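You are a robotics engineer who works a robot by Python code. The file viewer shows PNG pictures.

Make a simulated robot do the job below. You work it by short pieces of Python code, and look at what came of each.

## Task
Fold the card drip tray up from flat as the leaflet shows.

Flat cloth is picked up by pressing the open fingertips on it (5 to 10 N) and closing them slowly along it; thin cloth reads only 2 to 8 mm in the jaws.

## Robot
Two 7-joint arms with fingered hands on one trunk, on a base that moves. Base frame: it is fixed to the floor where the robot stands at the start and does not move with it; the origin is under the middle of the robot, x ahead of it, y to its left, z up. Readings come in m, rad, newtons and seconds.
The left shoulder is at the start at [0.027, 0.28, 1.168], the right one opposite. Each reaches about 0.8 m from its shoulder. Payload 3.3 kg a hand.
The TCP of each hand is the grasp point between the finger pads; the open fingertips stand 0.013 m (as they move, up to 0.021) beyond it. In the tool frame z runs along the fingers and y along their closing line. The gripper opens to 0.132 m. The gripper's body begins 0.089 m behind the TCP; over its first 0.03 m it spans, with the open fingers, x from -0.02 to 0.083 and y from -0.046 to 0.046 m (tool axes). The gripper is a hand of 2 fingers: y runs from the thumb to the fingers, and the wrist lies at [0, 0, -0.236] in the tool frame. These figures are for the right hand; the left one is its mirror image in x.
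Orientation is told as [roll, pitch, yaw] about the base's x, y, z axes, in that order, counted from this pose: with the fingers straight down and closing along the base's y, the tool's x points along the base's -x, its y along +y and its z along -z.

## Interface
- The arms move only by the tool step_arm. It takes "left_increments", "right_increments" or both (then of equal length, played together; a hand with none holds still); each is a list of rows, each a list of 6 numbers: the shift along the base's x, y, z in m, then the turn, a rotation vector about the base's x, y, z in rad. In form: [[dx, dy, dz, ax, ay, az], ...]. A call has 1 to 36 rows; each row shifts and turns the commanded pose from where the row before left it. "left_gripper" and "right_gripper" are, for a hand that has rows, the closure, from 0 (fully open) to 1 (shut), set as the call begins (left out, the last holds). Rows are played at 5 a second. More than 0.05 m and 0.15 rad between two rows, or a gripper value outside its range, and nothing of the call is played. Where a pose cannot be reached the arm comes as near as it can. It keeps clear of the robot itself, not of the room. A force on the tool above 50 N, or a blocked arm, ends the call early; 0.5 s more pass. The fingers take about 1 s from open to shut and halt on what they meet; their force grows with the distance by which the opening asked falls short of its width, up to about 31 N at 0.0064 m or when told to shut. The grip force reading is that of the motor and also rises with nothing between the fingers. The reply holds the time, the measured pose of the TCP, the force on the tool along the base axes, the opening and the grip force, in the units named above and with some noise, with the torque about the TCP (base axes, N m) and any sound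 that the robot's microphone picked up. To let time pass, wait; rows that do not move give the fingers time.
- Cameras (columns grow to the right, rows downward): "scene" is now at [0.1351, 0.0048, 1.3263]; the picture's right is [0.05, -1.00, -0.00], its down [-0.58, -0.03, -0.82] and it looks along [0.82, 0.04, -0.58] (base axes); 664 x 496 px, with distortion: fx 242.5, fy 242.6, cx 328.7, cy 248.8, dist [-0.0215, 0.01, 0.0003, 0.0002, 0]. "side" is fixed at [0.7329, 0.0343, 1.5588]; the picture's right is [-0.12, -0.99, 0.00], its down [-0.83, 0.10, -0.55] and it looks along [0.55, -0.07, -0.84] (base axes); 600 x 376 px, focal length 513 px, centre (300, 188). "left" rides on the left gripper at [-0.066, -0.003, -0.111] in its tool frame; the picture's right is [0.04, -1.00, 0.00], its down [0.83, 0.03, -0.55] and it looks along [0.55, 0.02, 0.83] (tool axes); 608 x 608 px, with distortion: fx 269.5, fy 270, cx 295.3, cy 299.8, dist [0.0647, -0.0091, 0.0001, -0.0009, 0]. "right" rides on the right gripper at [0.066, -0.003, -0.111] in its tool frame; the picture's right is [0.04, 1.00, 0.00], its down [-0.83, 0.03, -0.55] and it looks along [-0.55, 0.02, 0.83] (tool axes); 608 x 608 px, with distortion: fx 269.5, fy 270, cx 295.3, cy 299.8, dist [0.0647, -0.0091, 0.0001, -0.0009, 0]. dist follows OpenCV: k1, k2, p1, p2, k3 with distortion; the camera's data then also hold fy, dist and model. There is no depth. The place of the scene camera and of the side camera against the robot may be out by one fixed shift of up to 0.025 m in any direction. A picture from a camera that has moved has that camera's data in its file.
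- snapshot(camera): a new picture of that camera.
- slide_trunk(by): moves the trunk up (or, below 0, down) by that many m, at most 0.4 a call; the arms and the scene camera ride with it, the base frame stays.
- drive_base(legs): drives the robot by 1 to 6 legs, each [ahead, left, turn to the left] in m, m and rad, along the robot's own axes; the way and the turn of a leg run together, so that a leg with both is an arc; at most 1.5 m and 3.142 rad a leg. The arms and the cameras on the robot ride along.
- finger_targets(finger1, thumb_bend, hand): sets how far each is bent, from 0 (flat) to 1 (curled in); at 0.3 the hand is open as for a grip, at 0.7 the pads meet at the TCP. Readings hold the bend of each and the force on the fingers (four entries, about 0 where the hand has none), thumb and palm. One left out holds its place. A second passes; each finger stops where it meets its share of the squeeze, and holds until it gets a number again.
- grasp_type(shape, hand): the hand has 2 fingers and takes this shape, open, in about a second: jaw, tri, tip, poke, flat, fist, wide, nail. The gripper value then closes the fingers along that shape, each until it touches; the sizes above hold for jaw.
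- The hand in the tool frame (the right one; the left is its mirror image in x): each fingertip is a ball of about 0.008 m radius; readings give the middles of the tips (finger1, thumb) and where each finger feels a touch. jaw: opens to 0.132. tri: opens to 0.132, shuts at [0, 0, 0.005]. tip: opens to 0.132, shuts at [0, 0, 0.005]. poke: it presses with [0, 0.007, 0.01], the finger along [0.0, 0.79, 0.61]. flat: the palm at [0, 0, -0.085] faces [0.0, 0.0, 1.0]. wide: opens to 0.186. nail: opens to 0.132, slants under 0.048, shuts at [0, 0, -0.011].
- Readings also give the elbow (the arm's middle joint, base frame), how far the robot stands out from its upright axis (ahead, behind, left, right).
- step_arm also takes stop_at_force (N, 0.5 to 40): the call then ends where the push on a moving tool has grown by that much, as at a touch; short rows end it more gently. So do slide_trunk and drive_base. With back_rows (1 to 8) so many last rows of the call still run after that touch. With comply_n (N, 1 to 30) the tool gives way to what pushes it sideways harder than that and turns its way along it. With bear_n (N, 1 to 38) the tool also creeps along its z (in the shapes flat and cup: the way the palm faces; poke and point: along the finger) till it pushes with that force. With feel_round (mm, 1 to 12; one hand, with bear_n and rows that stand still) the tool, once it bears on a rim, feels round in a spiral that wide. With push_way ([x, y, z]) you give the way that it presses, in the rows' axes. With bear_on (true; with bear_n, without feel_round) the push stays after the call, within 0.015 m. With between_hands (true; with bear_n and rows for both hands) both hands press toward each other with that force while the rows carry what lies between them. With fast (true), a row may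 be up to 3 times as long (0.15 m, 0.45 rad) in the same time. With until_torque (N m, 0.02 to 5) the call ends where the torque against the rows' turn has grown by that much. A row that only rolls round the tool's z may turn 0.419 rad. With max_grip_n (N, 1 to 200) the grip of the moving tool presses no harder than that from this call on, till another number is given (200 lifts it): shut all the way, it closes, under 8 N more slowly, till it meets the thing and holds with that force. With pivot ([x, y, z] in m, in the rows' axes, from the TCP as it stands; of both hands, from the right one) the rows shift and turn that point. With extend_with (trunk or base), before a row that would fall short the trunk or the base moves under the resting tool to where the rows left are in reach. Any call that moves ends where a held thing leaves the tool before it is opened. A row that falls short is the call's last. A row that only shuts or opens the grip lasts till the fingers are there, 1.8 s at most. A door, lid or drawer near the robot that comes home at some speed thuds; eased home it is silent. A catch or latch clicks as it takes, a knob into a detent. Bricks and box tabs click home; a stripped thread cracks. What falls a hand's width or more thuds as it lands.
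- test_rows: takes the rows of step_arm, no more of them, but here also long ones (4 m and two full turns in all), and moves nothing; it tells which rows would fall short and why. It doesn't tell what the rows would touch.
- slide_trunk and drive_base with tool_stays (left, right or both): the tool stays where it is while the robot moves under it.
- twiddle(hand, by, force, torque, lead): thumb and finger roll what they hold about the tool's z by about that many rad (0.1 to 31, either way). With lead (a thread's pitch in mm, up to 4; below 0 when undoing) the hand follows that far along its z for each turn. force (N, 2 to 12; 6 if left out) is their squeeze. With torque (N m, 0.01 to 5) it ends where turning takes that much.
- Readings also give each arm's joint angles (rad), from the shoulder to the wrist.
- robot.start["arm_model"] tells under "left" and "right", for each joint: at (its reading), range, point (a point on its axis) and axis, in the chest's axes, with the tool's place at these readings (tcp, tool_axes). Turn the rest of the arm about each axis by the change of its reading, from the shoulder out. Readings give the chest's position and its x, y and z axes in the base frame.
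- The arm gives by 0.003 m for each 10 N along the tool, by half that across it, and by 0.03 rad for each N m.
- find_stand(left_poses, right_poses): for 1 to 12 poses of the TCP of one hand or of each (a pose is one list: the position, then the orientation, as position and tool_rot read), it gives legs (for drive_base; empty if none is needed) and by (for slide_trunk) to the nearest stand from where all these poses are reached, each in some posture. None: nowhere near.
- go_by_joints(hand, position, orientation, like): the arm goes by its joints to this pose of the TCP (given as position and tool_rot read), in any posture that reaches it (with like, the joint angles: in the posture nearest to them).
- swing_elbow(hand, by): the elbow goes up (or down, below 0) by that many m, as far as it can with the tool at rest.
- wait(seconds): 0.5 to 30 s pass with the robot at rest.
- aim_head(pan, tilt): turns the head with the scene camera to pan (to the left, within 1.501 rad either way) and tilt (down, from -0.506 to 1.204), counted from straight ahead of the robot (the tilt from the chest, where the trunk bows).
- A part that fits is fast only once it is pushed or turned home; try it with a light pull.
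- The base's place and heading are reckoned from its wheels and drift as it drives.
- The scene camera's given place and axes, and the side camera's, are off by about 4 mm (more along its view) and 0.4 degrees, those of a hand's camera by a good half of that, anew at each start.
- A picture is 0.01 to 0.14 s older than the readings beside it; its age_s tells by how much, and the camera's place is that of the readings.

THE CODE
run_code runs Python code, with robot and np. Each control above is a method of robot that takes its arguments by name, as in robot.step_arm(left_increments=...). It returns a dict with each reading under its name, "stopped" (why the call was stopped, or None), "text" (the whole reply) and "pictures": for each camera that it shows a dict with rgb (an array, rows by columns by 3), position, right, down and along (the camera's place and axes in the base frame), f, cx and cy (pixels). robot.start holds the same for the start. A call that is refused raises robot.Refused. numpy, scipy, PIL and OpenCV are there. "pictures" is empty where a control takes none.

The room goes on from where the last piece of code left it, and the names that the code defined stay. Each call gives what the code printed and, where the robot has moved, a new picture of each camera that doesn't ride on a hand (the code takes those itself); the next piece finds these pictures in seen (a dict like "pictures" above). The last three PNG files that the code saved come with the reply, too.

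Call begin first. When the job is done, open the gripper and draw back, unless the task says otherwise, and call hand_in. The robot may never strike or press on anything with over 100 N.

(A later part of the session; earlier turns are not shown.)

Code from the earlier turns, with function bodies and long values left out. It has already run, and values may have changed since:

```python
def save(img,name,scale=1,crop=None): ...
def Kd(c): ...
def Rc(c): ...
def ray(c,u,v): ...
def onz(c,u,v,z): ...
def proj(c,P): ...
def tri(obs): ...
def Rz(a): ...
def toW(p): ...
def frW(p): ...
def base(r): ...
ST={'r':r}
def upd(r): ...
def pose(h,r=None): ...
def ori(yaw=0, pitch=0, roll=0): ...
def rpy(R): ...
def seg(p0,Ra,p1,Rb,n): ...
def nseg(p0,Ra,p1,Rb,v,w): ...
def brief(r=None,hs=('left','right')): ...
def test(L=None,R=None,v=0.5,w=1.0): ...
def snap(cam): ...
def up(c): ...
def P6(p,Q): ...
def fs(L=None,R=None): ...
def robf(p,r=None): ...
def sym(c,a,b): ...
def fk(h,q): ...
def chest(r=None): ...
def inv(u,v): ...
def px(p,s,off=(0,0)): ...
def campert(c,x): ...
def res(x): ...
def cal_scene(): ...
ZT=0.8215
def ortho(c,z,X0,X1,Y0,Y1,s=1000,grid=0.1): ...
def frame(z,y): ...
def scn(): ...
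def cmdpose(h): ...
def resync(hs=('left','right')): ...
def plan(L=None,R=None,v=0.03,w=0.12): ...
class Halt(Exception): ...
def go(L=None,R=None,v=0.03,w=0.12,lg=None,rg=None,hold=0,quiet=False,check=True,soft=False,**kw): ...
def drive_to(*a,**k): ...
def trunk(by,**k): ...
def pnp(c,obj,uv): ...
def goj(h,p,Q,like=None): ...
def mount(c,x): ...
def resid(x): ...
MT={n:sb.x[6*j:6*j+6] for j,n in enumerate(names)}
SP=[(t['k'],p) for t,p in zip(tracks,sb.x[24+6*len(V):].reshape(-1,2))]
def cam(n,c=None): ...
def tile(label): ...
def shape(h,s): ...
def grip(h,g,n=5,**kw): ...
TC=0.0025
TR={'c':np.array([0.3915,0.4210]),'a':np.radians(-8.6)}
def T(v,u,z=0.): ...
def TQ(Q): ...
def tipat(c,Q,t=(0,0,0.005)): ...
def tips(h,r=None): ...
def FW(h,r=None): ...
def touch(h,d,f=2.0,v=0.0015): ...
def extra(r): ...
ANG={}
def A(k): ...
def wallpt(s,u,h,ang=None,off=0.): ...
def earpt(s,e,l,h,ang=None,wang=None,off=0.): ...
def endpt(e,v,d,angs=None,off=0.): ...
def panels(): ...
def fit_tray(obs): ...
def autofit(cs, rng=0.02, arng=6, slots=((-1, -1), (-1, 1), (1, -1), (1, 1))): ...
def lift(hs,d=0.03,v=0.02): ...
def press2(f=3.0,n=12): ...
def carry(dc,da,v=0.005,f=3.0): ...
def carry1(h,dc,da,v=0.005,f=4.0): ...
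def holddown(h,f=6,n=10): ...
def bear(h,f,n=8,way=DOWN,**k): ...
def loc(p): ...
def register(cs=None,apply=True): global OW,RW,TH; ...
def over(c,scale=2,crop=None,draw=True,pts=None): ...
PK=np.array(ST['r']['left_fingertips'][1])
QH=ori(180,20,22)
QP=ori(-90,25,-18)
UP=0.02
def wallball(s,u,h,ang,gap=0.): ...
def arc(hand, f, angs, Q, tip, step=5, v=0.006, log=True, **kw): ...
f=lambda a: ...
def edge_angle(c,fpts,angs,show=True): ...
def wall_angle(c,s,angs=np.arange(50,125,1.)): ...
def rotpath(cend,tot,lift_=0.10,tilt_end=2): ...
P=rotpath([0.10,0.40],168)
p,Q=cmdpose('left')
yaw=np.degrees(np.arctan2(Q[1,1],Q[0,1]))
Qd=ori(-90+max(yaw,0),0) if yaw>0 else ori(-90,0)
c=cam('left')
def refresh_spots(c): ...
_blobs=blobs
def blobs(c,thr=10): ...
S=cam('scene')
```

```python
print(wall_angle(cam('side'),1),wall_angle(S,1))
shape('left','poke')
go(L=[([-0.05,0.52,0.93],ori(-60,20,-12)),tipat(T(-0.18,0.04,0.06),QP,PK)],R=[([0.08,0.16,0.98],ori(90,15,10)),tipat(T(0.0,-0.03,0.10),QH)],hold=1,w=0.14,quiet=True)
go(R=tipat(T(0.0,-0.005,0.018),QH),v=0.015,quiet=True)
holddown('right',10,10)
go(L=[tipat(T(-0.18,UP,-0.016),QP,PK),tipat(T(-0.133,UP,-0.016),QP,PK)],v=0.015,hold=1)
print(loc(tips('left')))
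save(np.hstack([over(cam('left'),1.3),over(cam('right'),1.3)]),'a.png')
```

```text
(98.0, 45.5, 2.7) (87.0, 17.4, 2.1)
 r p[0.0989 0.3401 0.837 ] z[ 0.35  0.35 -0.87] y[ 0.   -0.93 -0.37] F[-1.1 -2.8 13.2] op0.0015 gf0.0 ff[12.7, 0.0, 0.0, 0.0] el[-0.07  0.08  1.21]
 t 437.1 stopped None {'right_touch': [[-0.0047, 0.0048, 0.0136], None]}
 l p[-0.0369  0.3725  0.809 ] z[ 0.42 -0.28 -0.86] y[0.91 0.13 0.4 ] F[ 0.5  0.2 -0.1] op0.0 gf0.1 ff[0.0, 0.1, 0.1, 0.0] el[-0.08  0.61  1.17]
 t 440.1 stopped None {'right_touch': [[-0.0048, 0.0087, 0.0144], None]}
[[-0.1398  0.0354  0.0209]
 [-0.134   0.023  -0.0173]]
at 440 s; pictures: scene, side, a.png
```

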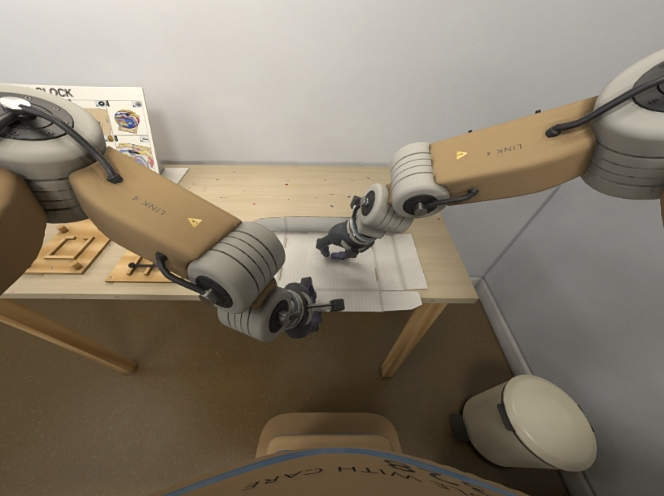

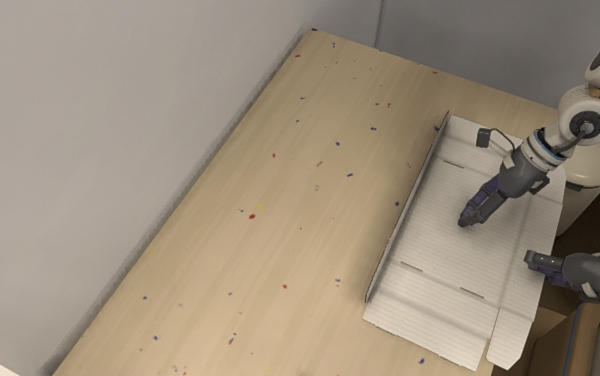

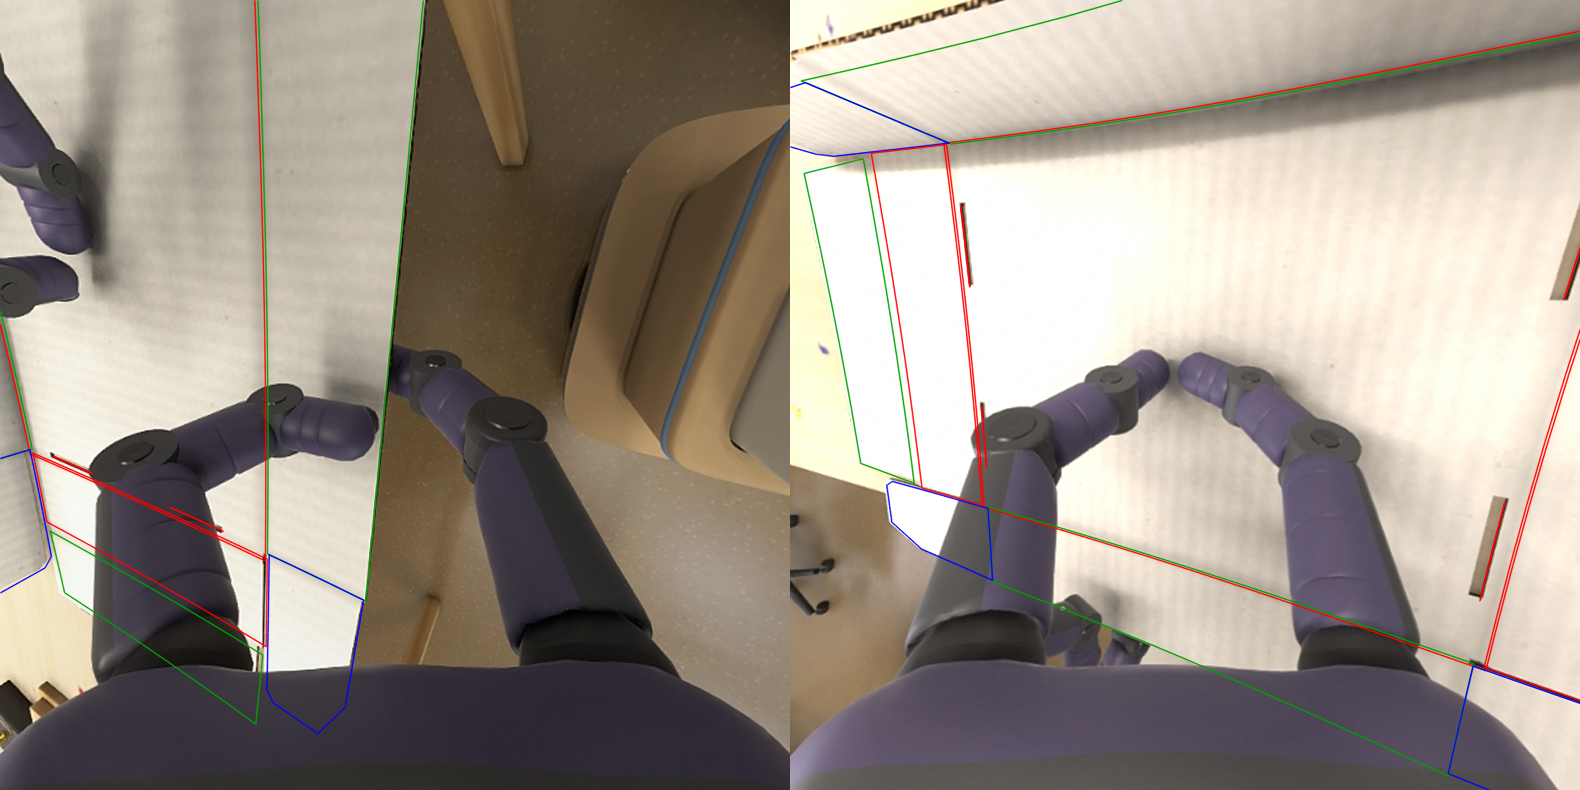

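```python
go(L=tipat(wallball(-1,UP,0.041,-5),QP,PK),v=0.004,quiet=True)
arc('left',f,[-5,30,60,100,120,133],QP,PK,stop_at_force=12)
arc('left',f,[133,100,72],QP,PK,log=False)
ANG['S',-1]=90
c=cam('right'); print('front',wall_angle(c,-1),'back',wall_angle(c,1)); c2=cam('left'); print('front',wall_angle(c2,-1),'back',wall_angle(c2,1))
save(np.hstack([over(c2,1.3),over(c,1.3)]),'a.png')
```

```text
30 F [ 1.1 -1.7 -4. ] ff [0.1, 3.6, 0.0] tip [[-0.1398, 0.0326, 0.0488], [-0.1345, 0.0203, 0.0104]] | other [-1.1  1.2  8.8]
60 F [-1.9  0.2 -2.8] ff [0.0, 3.2, 0.0] tip [[-0.1285, 0.0322, 0.0664], [-0.1223, 0.02, 0.0288]] | other [0.1 1.6 9.6]
100 F [-2.4  0.1 -1.2] ff [0.0, 2.7, 0.1] tip [[-0.1011, 0.0305, 0.08], [-0.0945, 0.0192, 0.0431]] | other [0.5 0.2 8.7]
120 F [-3.7  0.5 -0.9] ff [0.1, 3.5, 0.0] tip [[-0.0862, 0.0309, 0.0774], [-0.0803, 0.0184, 0.0401]] | other [0.4 0.3 8.9]
133 F [-4.2  0.4  1.6] ff [0.0, 3.9, 0.1] tip [[-0.0797, 0.0312, 0.0756], [-0.0749, 0.0192, 0.0387]] | other [0.1 1.1 9.5]
front (90.0, 5.3, 1.9) back (84.0, 18.2, 1.5)
front (87.0, 33.1, 3.4) back (82.0, 24.4, 2.1)
at 454 s; pictures: scene, side, a.png
```

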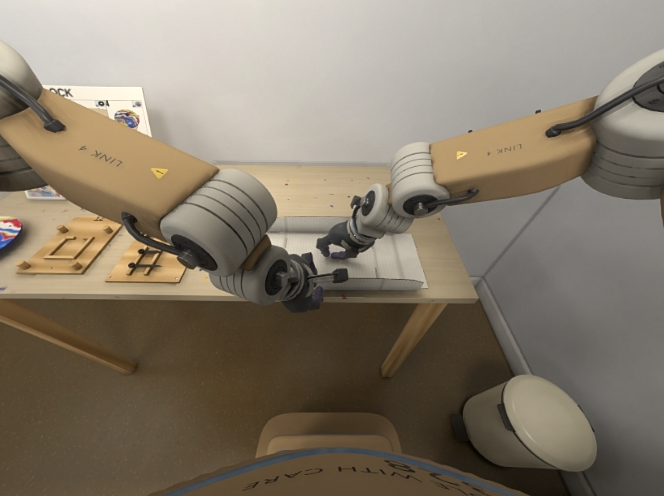

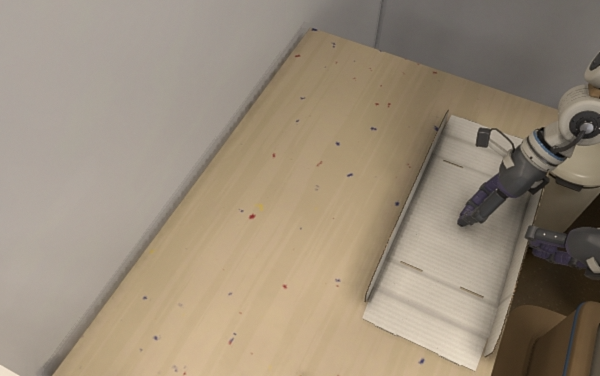

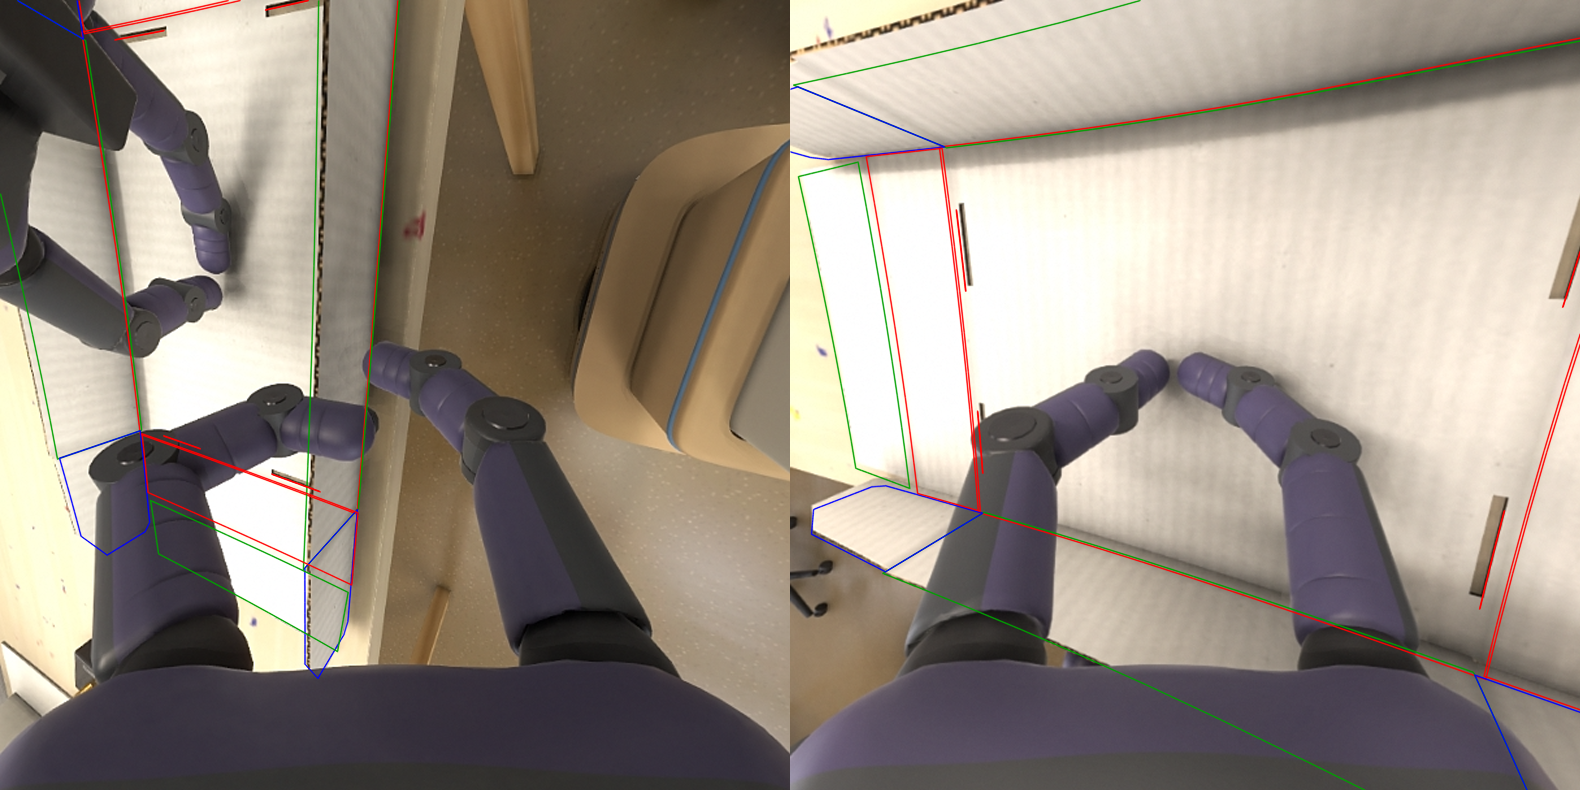

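```python
go(L=[tipat(T(-0.15,UP,0.05),QP,PK),tipat(T(-0.12,0.16,0.14),QP,PK)],quiet=True)
resync(('right',)); lift(('right',),0.10)
ct=dict(position=np.array([0.066,-0.003,-0.111]),right=np.array([0.0407,0.9992,0.0003]),down=np.array([-0.833,0.034,-0.552]),along=np.array([-0.5516,0.0223,0.8338]),f=269.5,fy=270,cx=295.3,cy=299.8,dist=robot.start['pictures']['right']['dist'])
ct=mount(ct,MT['right'])
def onx(u,v,x):
    o,r=ray(ct,u,v); return (o+r*(x-o[0])/r[0])[1:]
JP={'open':[(103.5,342.5),(118.5,289),(482.5,356.5),(463.5,301.5)],'shut':[(256/1.5,494/1.5),(378/1.5,437/1.5),(596/1.5,503/1.5),(511/1.5,434/1.5)],'poke':[(212,331),(268,287),(475,351),(373,308)],'flat':[(280,340),(322,297),(395,337),(375,286)],'g0.3':[(134/1.5,519/1.5),(235/1.5,436/1.5),(731/1.5,538/1.5),(662/1.5,449/1.5)]}
for k,v in JP.items():
    q=[onx(*p,x) for p,x in zip(v,(0.013,0.010,0.013,0.010))]
    print(k,'thumb mid,dist',q[0],q[1],'L',np.linalg.norm(q[0]-q[1]).round(4),'finger',q[2],q[3],'L',np.linalg.norm(q[2]-q[3]).round(4))
```

```text
!! off right [-0.0004  0.0003 -0.0064] 0.001
open thumb mid,dist [-0.0552 -0.0518] [-0.0697 -0.0184] L 0.0365 finger [ 0.0544 -0.053 ] [ 0.0679 -0.0189] L 0.0366
shut thumb mid,dist [-0.0391 -0.0454] [-0.018  -0.0166] L 0.0357 finger [ 0.0324 -0.045 ] [ 0.0193 -0.0125] L 0.035
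poke thumb mid,dist [-0.0265 -0.0457] [-0.0118 -0.0127] L 0.0361 finger [ 0.0535 -0.0508] [ 0.0299 -0.0257] L 0.0344
flat thumb mid,dist [-0.005 -0.049] [ 0.0107 -0.0191] L 0.0338 finger [ 0.0314 -0.0458] [ 0.0349 -0.0087] L 0.0373
g0.3 thumb mid,dist [-0.058  -0.0533] [-0.0553 -0.0186] L 0.0348 finger [ 0.0553 -0.0538] [ 0.0596 -0.0178] L 0.0362
at 458 s; pictures: scene, side
```

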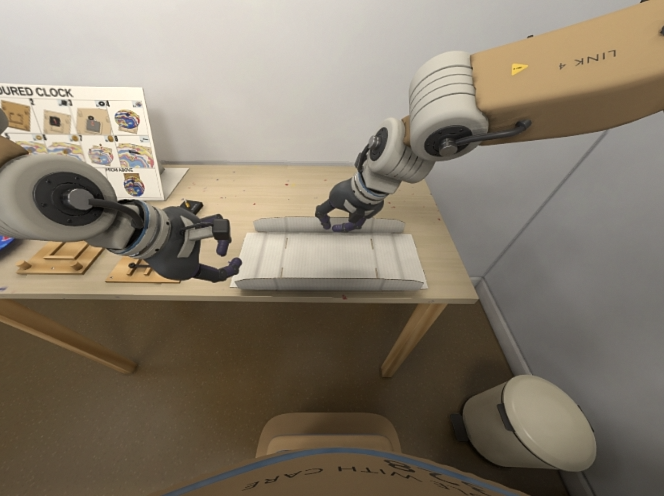

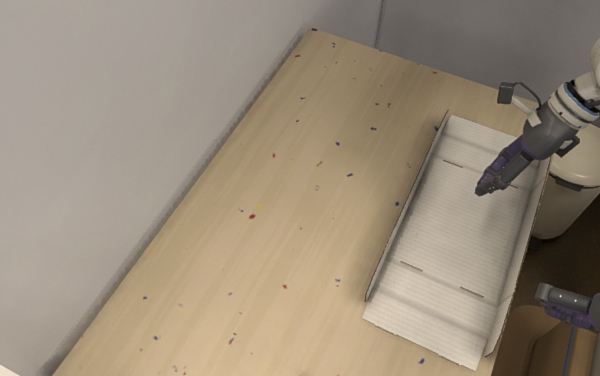

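```python
HJ={'open':([(0.0548,-0.0525),(0.0688,-0.0187),(0.0745,0.005)],)*2,
    'g0.3':([(0.0565,-0.0535),(0.0575,-0.018),(0.0545,0.005)],)*2,
    'shut':([(0.0365,-0.0452),(0.0225,-0.0135),(0.009,0.005)],)*2,
    'poke':([(0.0535,-0.0508),(0.0299,-0.0257),(0.010,-0.030)],[(0.0265,-0.0457),(0.0118,-0.0127),(-0.002,0.005)]),
    'flat':([(0.0314,-0.0458),(0.0349,-0.0087),(0.034,0.016)],[(0.005,-0.049),(-0.0107,-0.0191),(-0.0242,0.001)])}
def jawj(half):
    # half = tip centre's |y|
    xs=[0.009,0.030,0.0545,0.0745]; J=np.array([HJ['shut'][0],[(0.050,-0.050),(0.040,-0.0165),(0.030,0.005)],HJ['g0.3'][0],HJ['open'][0]])
    j=[[np.interp(half,xs,J[:,a,b]) for b in (0,1)] for a in range(3)]; return (j,j)
def spheres(h,shp):
    J=HJ[shp] if isinstance(shp,str) else jawj(shp); out=[]
    for nm,sg,j in (('f',1,J[0]),('t',-1,J[1])):
        pts=np.array([(0.026,-0.102)]+list(j)); 
        for i,(ra,rb) in enumerate([(0.013,0.013),(0.011,0.0105),(0.010,0.008)]):
            for t in np.linspace(0,1,6)[(1 if i else 0):]:
                q=pts[i]+(pts[i+1]-pts[i])*t; out.append((nm+('tip' if (i==2 and t>0.5) else str(i)),[0,sg*q[0],q[1]],ra+(rb-ra)*t))
    for y in (-0.026,0,0.026):
        for z in (-0.108,-0.13): out.append(('body',[0,y,z],0.024))
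    for z in (-0.16,-0.19,-0.236): out.append(('wrist',[0,0,z],0.036 if z>-0.2 else 0.05))
    sx=1 if h=='right' else -1
    out.append(('cam',[sx*0.072,-0.003,-0.12],0.023)); out.append(('cam',[sx*0.04,0,-0.13],0.012))
    return [o[0] for o in out],np.array([o[1] for o in out]),np.array([o[2] for o in out])
def polydist(P,poly):
    n=np.cross(poly[1]-poly[0],poly[-1]-poly[0]); n/=np.linalg.norm(n); d=(P-poly[0])@n; Pp=P-np.outer(d,n)
    ins=np.ones(len(P),bool); de=np.full(len(P),9.)
    for i in range(len(poly)):
        a,b=poly[i],poly[(i+1)%len(poly)]; e=b-a; ins&=(np.cross(e,Pp-a)@n)>=-1e-9
        t=np.clip((P-a)@e/(e@e),0,1); de=np.minimum(de,np.linalg.norm(P-a-np.outer(t,e),axis=1))
    return np.where(ins,abs(d),de)
def clear(h,shp,ps,other=None,lim=0.006):
    nm,S,R=spheres(h,shp); p,Q=ps; P=p+S@Q.T; out={}
    for k,poly in panels().items():
        if k[0]=='slot': continue
        d=polydist(P,poly)-R-(0 if k=='base' else TC/2)
        for n_,x in zip(nm,d):
            if x<lim: out[(n_,k)]=min(out.get((n_,k),9),x)
    on=(P[:,0]>-0.01); dt=np.where(on,P[:,2]-ZT,np.hypot(np.maximum(P[:,2]-ZT,0),P[:,0]+0.01))-R
    for n_,x in zip(nm,dt):
        if x<0.002: out[(n_,'table')]=min(out.get((n_,'table'),9),x)
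    if other:
        oh,oshp,(p2,Q2)=other; nm2,S2_,R2=spheres(oh,oshp); P2=p2+S2_@Q2.T
        d=np.linalg.norm(P[:,None]-P2[None],axis=2)-R[:,None]-R2[None]; i,j=np.unravel_index(d.argmin(),d.shape)
        if d.min()<0.03: out[(nm[i],'other '+nm2[j])]=d.min()
    return {f'{a}-{"".join(map(str,b)) if isinstance(b,tuple) else b}':round(v*1000,1) for (a,b),v in out.items()}
ANG['S',-1]=88;ANG['S',1]=84
resync()
QV=ori(180,0,0)
go(R=tipat(T(-0.06,-0.02,0.09),QV),rg=0.45,hold=2,quiet=True)
go(R=tipat(T(-0.065,-0.01,0.016),QV),v=0.015,quiet=True); print(clear('right',0.044,cmdpose('right')))
go(R=tipat(T(-0.081-0.047,-0.01,0.016),QV),v=0.005,hold=1)
go(R=[tipat(T(-0.11,-0.01,0.016),QV),tipat(T(-0.11,-0.03,0.10),QV),tipat(T(-0.11,-0.2,0.14),ori(150,0,10))],v=0.015,quiet=True)
TR['c']=TR['c']+[-0.047,0]
drive_to(-0.33,0.345,0.); register()
S=cam('scene'); autofit([S],0.012,3); print(wall_angle(S,-1),wall_angle(S,1)); save(over(S,4,'auto'),'b.png')
```

```text
Traceback (most recent call last):
  File "code75", line 49, in <module>
    go(R=tipat(T(-0.06,-0.02,0.09),QV),rg=0.45,hold=2,quiet=True)
    ~~^^^^^^^^^^^^^^^^^^^^^^^^^^^^^^^^^^^^^^^^^^^^^^^^^^^^^^^^^^^
  File "code28", line 28, in go
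    if 'every row is in reach' not in t['text']: raise Halt('TEST: '+t['text'])
                                                 ^^^^^^^^^^^^^^^^^^^^^^^^^^^^^^
Halt: TEST: right hand would fall short: row 5 (row 5: the arm would meet the robot's body; short by 0.006 m and 0.052 rad; the last pose is in reach with the trunk moved by 0.05 m; with extend_with the robot looks for a place from which the rows are in reach)
right fingertips at the last pose, as now bent (base frame): [[1.095, -0.347, 0.913], [1.078, -0.336, 0.913]]
at 459 s; pictures: scene, side
```

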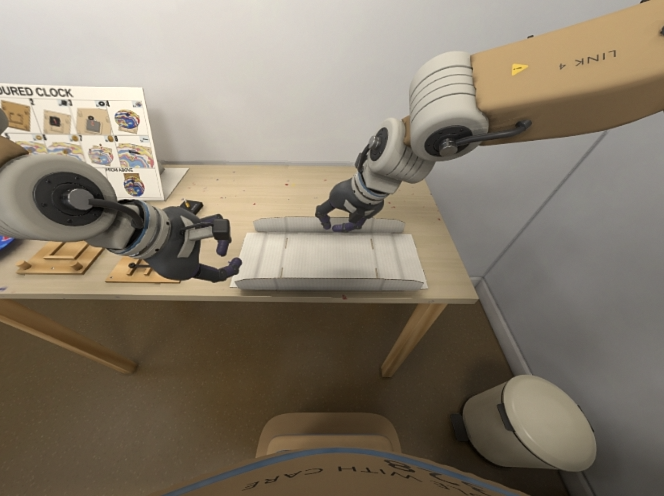

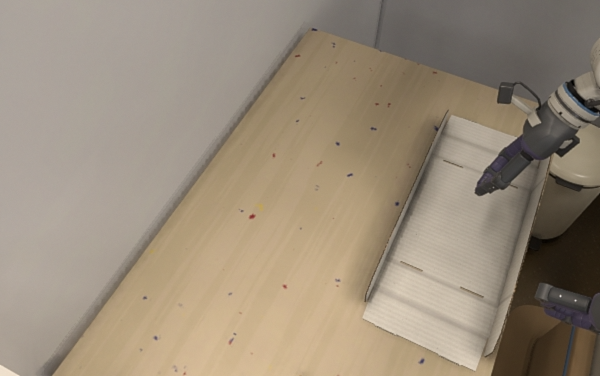

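```python
QV=ori(180,0,16)
go(R=tipat(T(-0.06,0.0,0.09),QV),hold=1,quiet=True)
go(R=tipat(T(-0.068,0.003,0.02),QV),v=0.015,quiet=True); print(clear('right','shut',cmdpose('right')))
go(R=tipat(T(-0.080-0.047,0.003,0.02),QV),v=0.005,hold=1)
go(R=[tipat(T(-0.11,0.0,0.02),QV),tipat(T(-0.11,-0.03,0.10),QV),tipat(T(-0.11,-0.2,0.14),ori(150,0,10))],v=0.015,quiet=True)
TR['c']=TR['c']+[-0.047,0]
drive_to(-0.33,0.345,0.); register()
S=cam('scene'); autofit([S],0.012,4.5); print(wall_angle(S,-1),wall_angle(S,1)); save(over(S,4,'auto'),'b.png')
```

```text
{}
 r p[-0.0264  0.3464  0.8485] z[-0.    0.28 -0.96] y[-0.   -0.96 -0.28] F[-0.   0.2 -0.7] op0.0024 gf0.0 ff[0.1, 0.0, 0.2, 0.0] el[-0.08  0.08  1.23]
 t 464.1 stopped None {}
  !! off right [ 0.0017 -0.003   0.0022] 0.007
base (array([-0.3324,  0.3426]), np.float64(0.004985023656125631)) None
register n 12 shift [-0.0004 -0.0003] deg 0.04 rms 0.0016
tray [0.0581 0.345 ] -0.33 score 1012
(84.0, 21.2, 4.0) (124.0, 18.5, 1.7)
crop (196, 225, 463, 356) scale 4
at 472 s; pictures: scene, side, b.png
```

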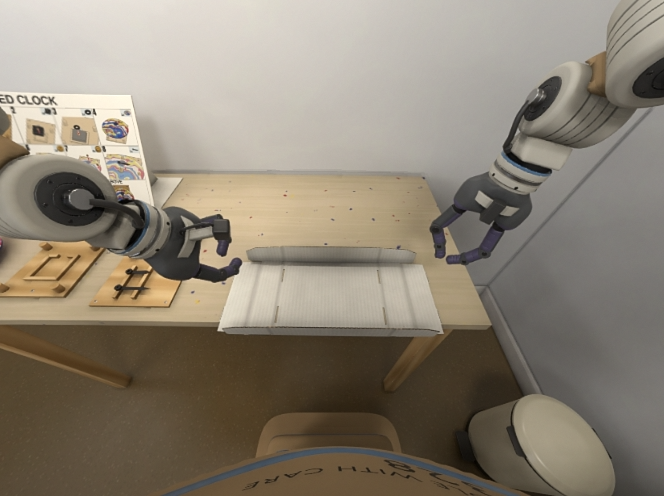

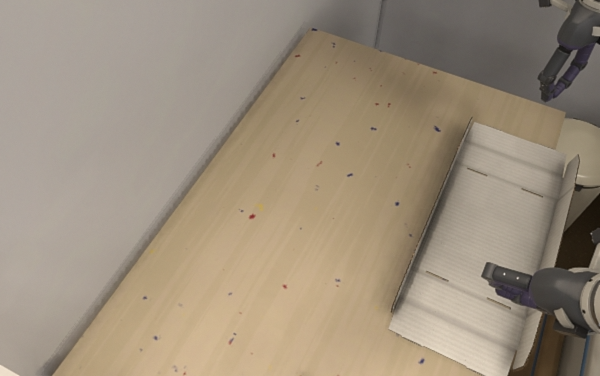

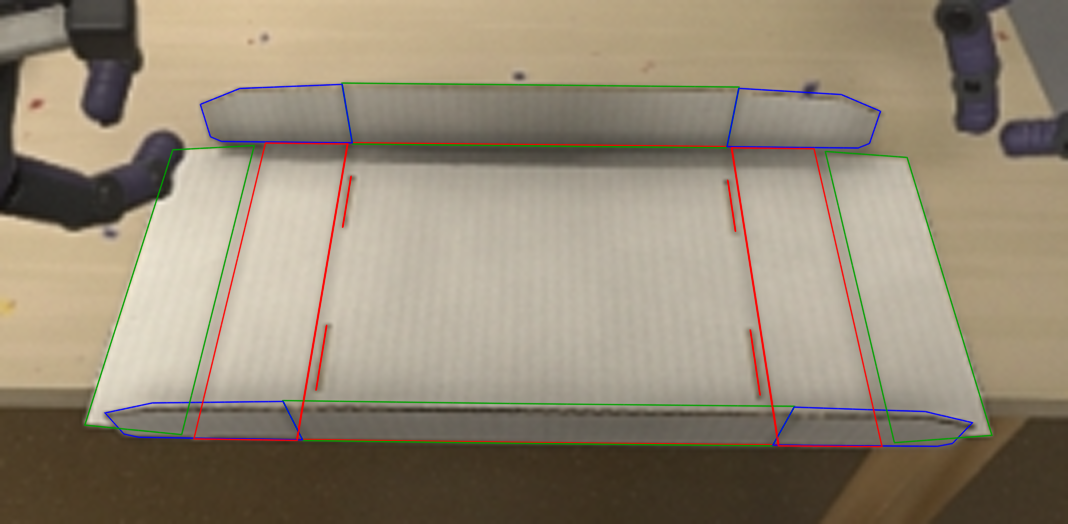

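```python
ANG['S',-1]=84;ANG['S',1]=84
shape('left','flat'); FT=np.array(ST['r']['left_fingertips'][0]); print(ST['r']['left_fingertips'])
QH=ori(180,12,18)
hold_pose=tipat(T(0,-0.012,0.011),QH)
print('hold',clear('right','shut',hold_pose,lim=0.02))
def earball(s,e,l,h,ang,gap=0.): return T(*earpt(s,e,l,h,ang,None,TC/2+0.008+gap))
QF={(-1,1):ori(155,0,-10),(1,1):ori(205,8,-10)}
for s in (-1,1):
    for a in (0,30,60,90,120,135):
        ANG['E',s,1]=a; print(s,a,clear('left','flat',tipat(earball(s,1,0.055,0.034,a),QF[s,1],FT),('right','shut',hold_pose)))
    ANG['E',s,1]=88
ANG['E',-1,1]=0;ANG['E',1,1]=0
QS={-1:ori(180,0,-12),1:ori(180,5,-12)}
for s in (-1,1):
    for a in (84,110,138):
        ANG['S',s]=a; print('wall',s,a,clear('left','flat',tipat(wallball(s,0.07,0.040,a),QS[s],FT),('right','shut',hold_pose)))
    ANG['S',s]=84
go(L=[([0.03,0.58,0.98],ori(0,5,-8)),([0.03,0.56,0.98],ori(90,0,-10)),tipat(T(-0.03,0.14,0.10),QS[-1],FT)],w=0.14,quiet=True)
go(R=[tipat(T(0,-0.03,0.10),QH),tipat(T(0,-0.012,0.018),QH)],v=0.02,quiet=True)
holddown('right',10,10)
cl=cam('left');cr=cam('right'); autofit([cl,cr],0.004,1.5)
print([wall_angle(c,s) for c in (cl,cr) for s in (-1,1)])
save(np.hstack([over(cl,1.3),over(cr,1.3)]),'a.png'); print(ST['r']['left_joint angles'])
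```

```text
[[0.0001, 0.0317, 0.0159], [0.0, 0.0229, 0.0009]]
hold {'f1-base': np.float64(8.3), 'f2-base': np.float64(4.3), 'ftip-base': np.float64(-2.3), 't2-base': np.float64(14.9), 'ttip-base': np.float64(3.3), 'ftip-table': np.float64(0.2)}
-1 0 {'f1-E-11': np.float64(4.0), 'f2-E-11': np.float64(-0.8), 'ftip-E-11': np.float64(-0.6), 'ttip-E-11': np.float64(-3.1)}
-1 30 {'f1-E-11': np.float64(4.5), 'f2-E-11': np.float64(-0.7), 'ftip-E-11': np.float64(-1.0), 'ttip-E-11': np.float64(1.7)}
-1 60 {'f1-E-11': np.float64(5.0), 'f2-E-11': np.float64(-0.6), 'ftip-E-11': np.float64(-1.3)}
-1 90 {'f1-E-11': np.float64(5.4), 'f2-E-11': np.float64(-0.4), 'ftip-E-11': np.float64(-2.0)}
-1 120 {'f1-E-11': np.float64(5.6), 'f2-E-11': np.float64(-0.3), 'ftip-E-11': np.float64(-2.3)}
-1 135 {'f1-E-11': np.float64(5.6), 'f2-E-11': np.float64(-0.3), 'ftip-E-11': np.float64(-2.2)}
1 0 {'f1-E11': np.float64(2.0), 'f2-E11': np.float64(-2.9), 'ftip-E11': np.float64(-2.2), 't2-E11': np.float64(5.5), 'ttip-E11': np.float64(-5.3)}
1 30 {'f1-E11': np.float64(2.7), 'f2-E11': np.float64(-2.6), 'ftip-E11': np.float64(-2.4), 'ttip-E11': np.float64(-0.3)}
1 60 {'f1-E11': np.float64(3.8), 'f2-E11': np.float64(-1.7), 'ftip-E11': np.float64(-2.1), 'ttip-E11': np.float64(5.0)}
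1 90 {'f1-E11': np.float64(5.2), 'f2-E11': np.float64(-0.5), 'ftip-E11': np.float64(-2.1)}
1 120 {'f2-E11': np.float64(0.6), 'ftip-E11': np.float64(-2.2)}
1 135 {'f2-E11': np.float64(1.1), 'ftip-E11': np.float64(-2.1)}
wall -1 84 {'f1-S-1': np.float64(4.3), 'f2-S-1': np.float64(-1.2), 'ftip-S-1': np.float64(-1.8), 't2-S-1': np.float64(4.4), 'ttip-S-1': np.float64(-0.7)}
wall -1 110 {'f2-S-1': np.float64(4.6), 'ftip-S-1': np.float64(0.2), 'ttip-S-1': np.float64(4.8)}
wall -1 138 {'ftip-S-1': np.float64(0.3)}
wall 1 84 {'f1-S1': np.float64(3.2), 'f2-S1': np.float64(-2.6), 'ftip-S1': np.float64(-2.8), 't2-S1': np.float64(2.9), 'ttip-S1': np.float64(-2.3)}
wall 1 110 {'f2-S1': np.float64(3.4), 'ftip-S1': np.float64(0.1), 'ttip-S1': np.float64(3.3)}
wall 1 138 {'ftip-S1': np.float64(0.2)}
 r p[0.0584 0.3315 0.8372] z[ 0.21  0.3  -0.93] y[-0.   -0.95 -0.31] F[-2.4 -2.1 13.1] op0.0016 gf0.0 ff[13.1, 0.0, 0.1, 0.1] el[-0.02  0.06  1.22]
 t 486.7 stopped None {'right_touch': [[-0.005, 0.0042, 0.0129], None]}
tray [0.0588 0.3461] -0.54 score 3244
[(82.0, 23.5, 2.2), (87.0, 28.8, 3.3), (80.0, 9.1, 2.6), (111.0, 4.9, 0.0)]
[2.021, 0.604, -1.813, 2.012, -1.21, 0.328, 1.447]
at 487 s; pictures: scene, side, a.png
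```

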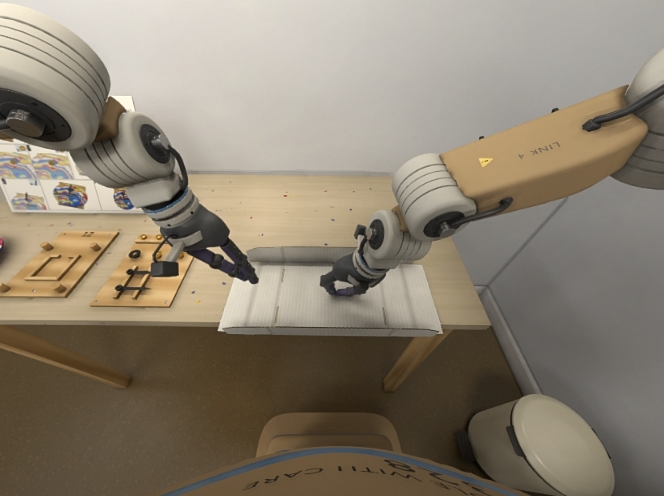

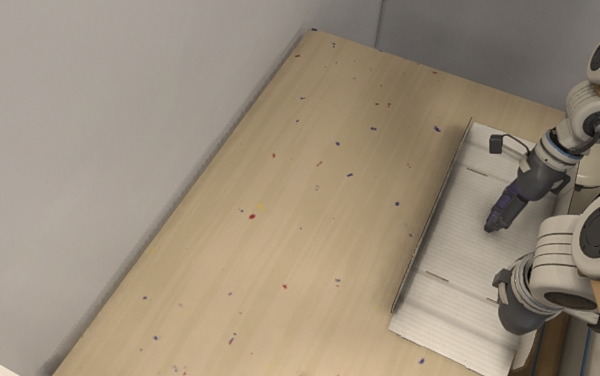

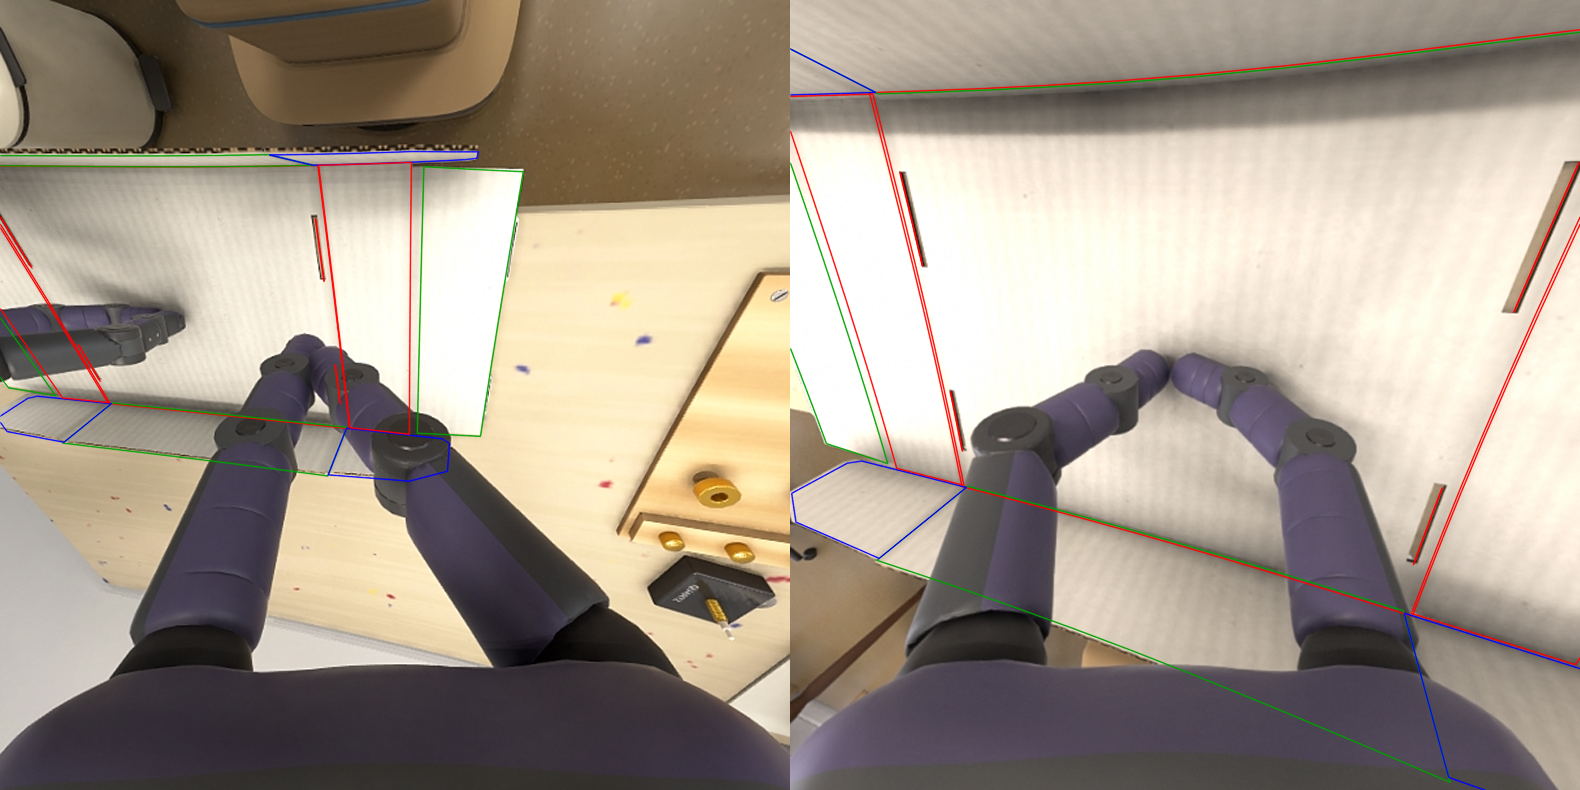

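```python
def clear_(*a,**k): return {x:float(y) for x,y in clear(*a,**k).items()}
def meas_walls():
    cl=cam('left'); return [wall_angle(cl,s,np.arange(70,104,1.)) for s in (-1,1)]
def retrue(s,amax,u=0.07):
    g=lambda a:wallball(s,u,0.040,a)
    go(L=[tipat(g(70)+[0,0,0.04],QS[s],FT),tipat(g(70),QS[s],FT)],v=0.02,quiet=True)
    arc('left',g,[70,amax],QS[s],FT,stop_at_force=12)
    arc('left',g,[amax,75],QS[s],FT,step=10,v=0.008,log=False)
    go(L=[tipat(g(72)+[0,0,0.04],QS[s],FT),tipat(T(0,0.12,0.09),QS[-1],FT)],v=0.02,hold=2,quiet=True)
    print('walls',meas_walls())
retrue(-1,138)
retrue(1,110)
```

```text
138 F [-3.2  0.8  1.3] ff [0.1, 0.0, 0.1] tip [[-0.0672, 0.0705, 0.0352], [-0.0685, 0.0834, 0.0478]] | other [-0.3  1.9 10.1]
walls [(92.0, 17.1, 1.4), (89.0, 31.1, 3.5)]
110 F [ 0.6 -0.1 -0.9] ff [0.0, 0.1, 0.1] tip [[0.0897, 0.0695, 0.0405], [0.0871, 0.0824, 0.0529]] | other [ 0.1  0.8 10.8]
walls [(94.0, 17.4, 1.5), (91.0, 33.7, 3.4)]
at 507 s; pictures: scene, side
```

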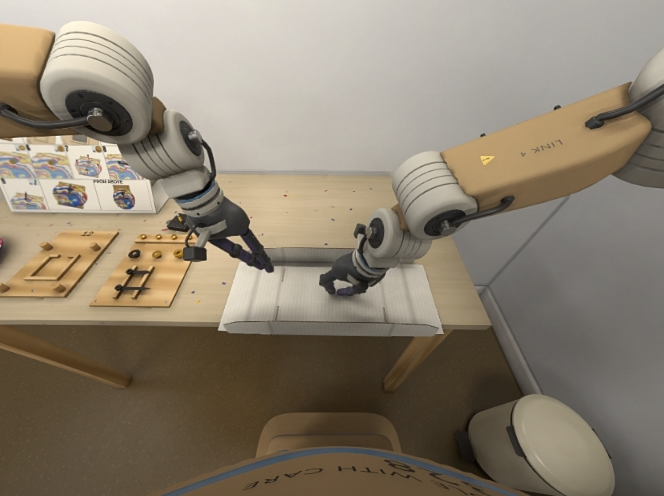

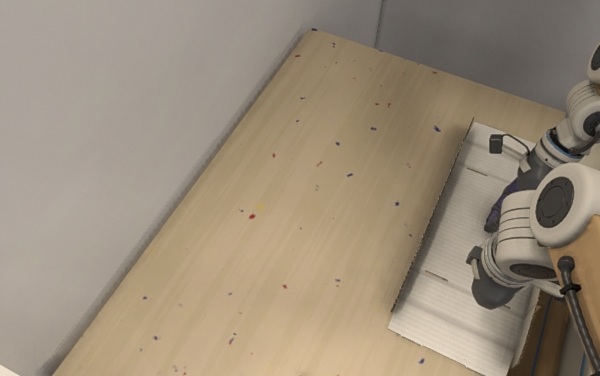

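```python
gi=lambda s,a:T(*wallpt(s,0.08,0.040,a,-(TC/2+0.0095)))
go(L=[tipat(gi(-1,105)+[0,0,0.04],QS[-1],FT),tipat(gi(-1,105),QS[-1],FT)],v=0.02,quiet=True)
go(L=[tipat(gi(-1,87),QS[-1],FT)],v=0.003,hold=2,quiet=True)
go(L=[tipat(gi(-1,105),QS[-1],FT),tipat(T(0,0.12,0.09),QS[-1],FT)],v=0.015,hold=2,quiet=True)
w=meas_walls(); print(w); ANG['S',-1]=89;ANG['S',1]=90
def ear_angle(c,s,e,angs=np.arange(40,125,1.)):
    return edge_angle(c,lambda a:[earpt(s,e,l,0.049-0.004*l/0.06,a) for l in np.linspace(0.015,0.06,40)],angs)
def foldear(hand,s,e,amax,Q,tip,a0=-12):
    k=hand[0].upper(); g=lambda a:earball(s,e,0.055,0.034,a,0.001)
    go(**{k:[tipat(g(a0)+[0,0,0.05],Q,tip),tipat(g(a0),Q,tip)]},v=0.02,quiet=True)
    arc(hand,g,[a0,(a0+amax)/2,amax],Q,tip,step=6,v=0.008,stop_at_force=6)
    arc(hand,g,[amax,amax*0.62-12],Q,tip,step=10,v=0.012,log=False)
    go(**{k:[tipat(g(amax*0.62-12)+[0,0,0.05],Q,tip)]},v=0.02,hold=2,quiet=True)
    c=cam(hand); m=ear_angle(c,s,e); print('ear',s,e,m); ANG['E',s,e]=m[0]; return c
c=foldear('left',-1,1,125,QF[-1,1],FT)
save(over(c,1.5),'a.png')
```

```text
[(89.0, 19.5, 1.7), (92.0, 34.9, 3.6)]
56.5 F [-1.2  0.3 -0.8] ff [0.1, 0.1, 0.0] tip [[-0.0503, 0.1529, 0.0339], [-0.0473, 0.165, 0.047]] | other [2.  0.  9.3]
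125 F [0.6 0.3 1.5] ff [0.0, 0.0, 0.0] tip [[-0.0379, 0.0901, 0.0338], [-0.0341, 0.1005, 0.0476]] | other [0.9 1.9 9.4]
ear -1 1 (83.0, 46.4, 4.4)
at 525 s; pictures: scene, side, a.png
```

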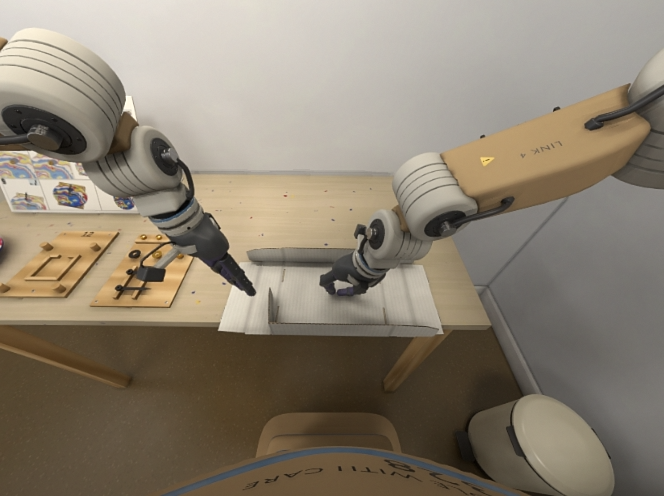

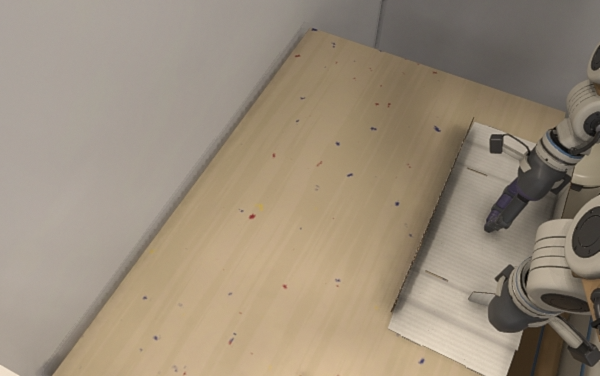

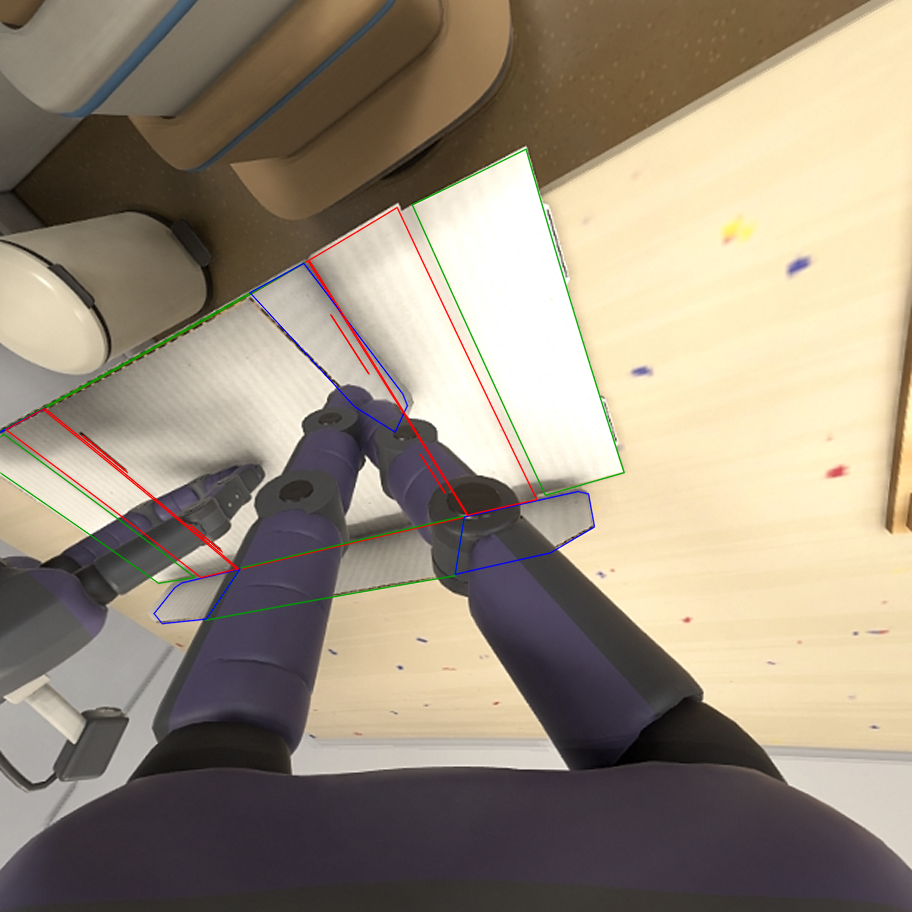

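```python
c=foldear('left',-1,1,131,QF[-1,1],FT,a0=68)
go(L=tipat(T(0.11,0.17,0.09),QF[1,1],FT),quiet=True)
c=foldear('left',1,1,131,QF[1,1],FT)
save(over(c,1.5),'a.png')
```

```text
99.5 F [ 0.  -0.9  0.6] ff [0.0, 0.0, 0.1] tip [[-0.0365, 0.1153, 0.0329], [-0.0327, 0.1256, 0.0466]] | other [ 0.2  0.6 11. ]
131 F [ 1.2 -0.   0.7] ff [0.0, 0.0, 0.0] tip [[-0.043, 0.0865, 0.0335], [-0.0392, 0.0968, 0.0472]] | other [ 0.7 -1.  12.4]
ear -1 1 (92.0, 41.0, 4.3)
59.5 F [-0.2 -0.1 -0.6] ff [0.0, 0.0, 0.0] tip [[0.0507, 0.1495, 0.0347], [0.0436, 0.1605, 0.049]] | other [-1.1  0.2 10.5]
131 F [-0.3  0.1  0. ] ff [0.1, 0.0, 0.1] tip [[0.0443, 0.0855, 0.0331], [0.0372, 0.0965, 0.0474]] | other [ 0.3  0.6 11.7]
ear 1 1 (91.0, 28.6, 4.9)
at 546 s; pictures: scene, side, a.png
```

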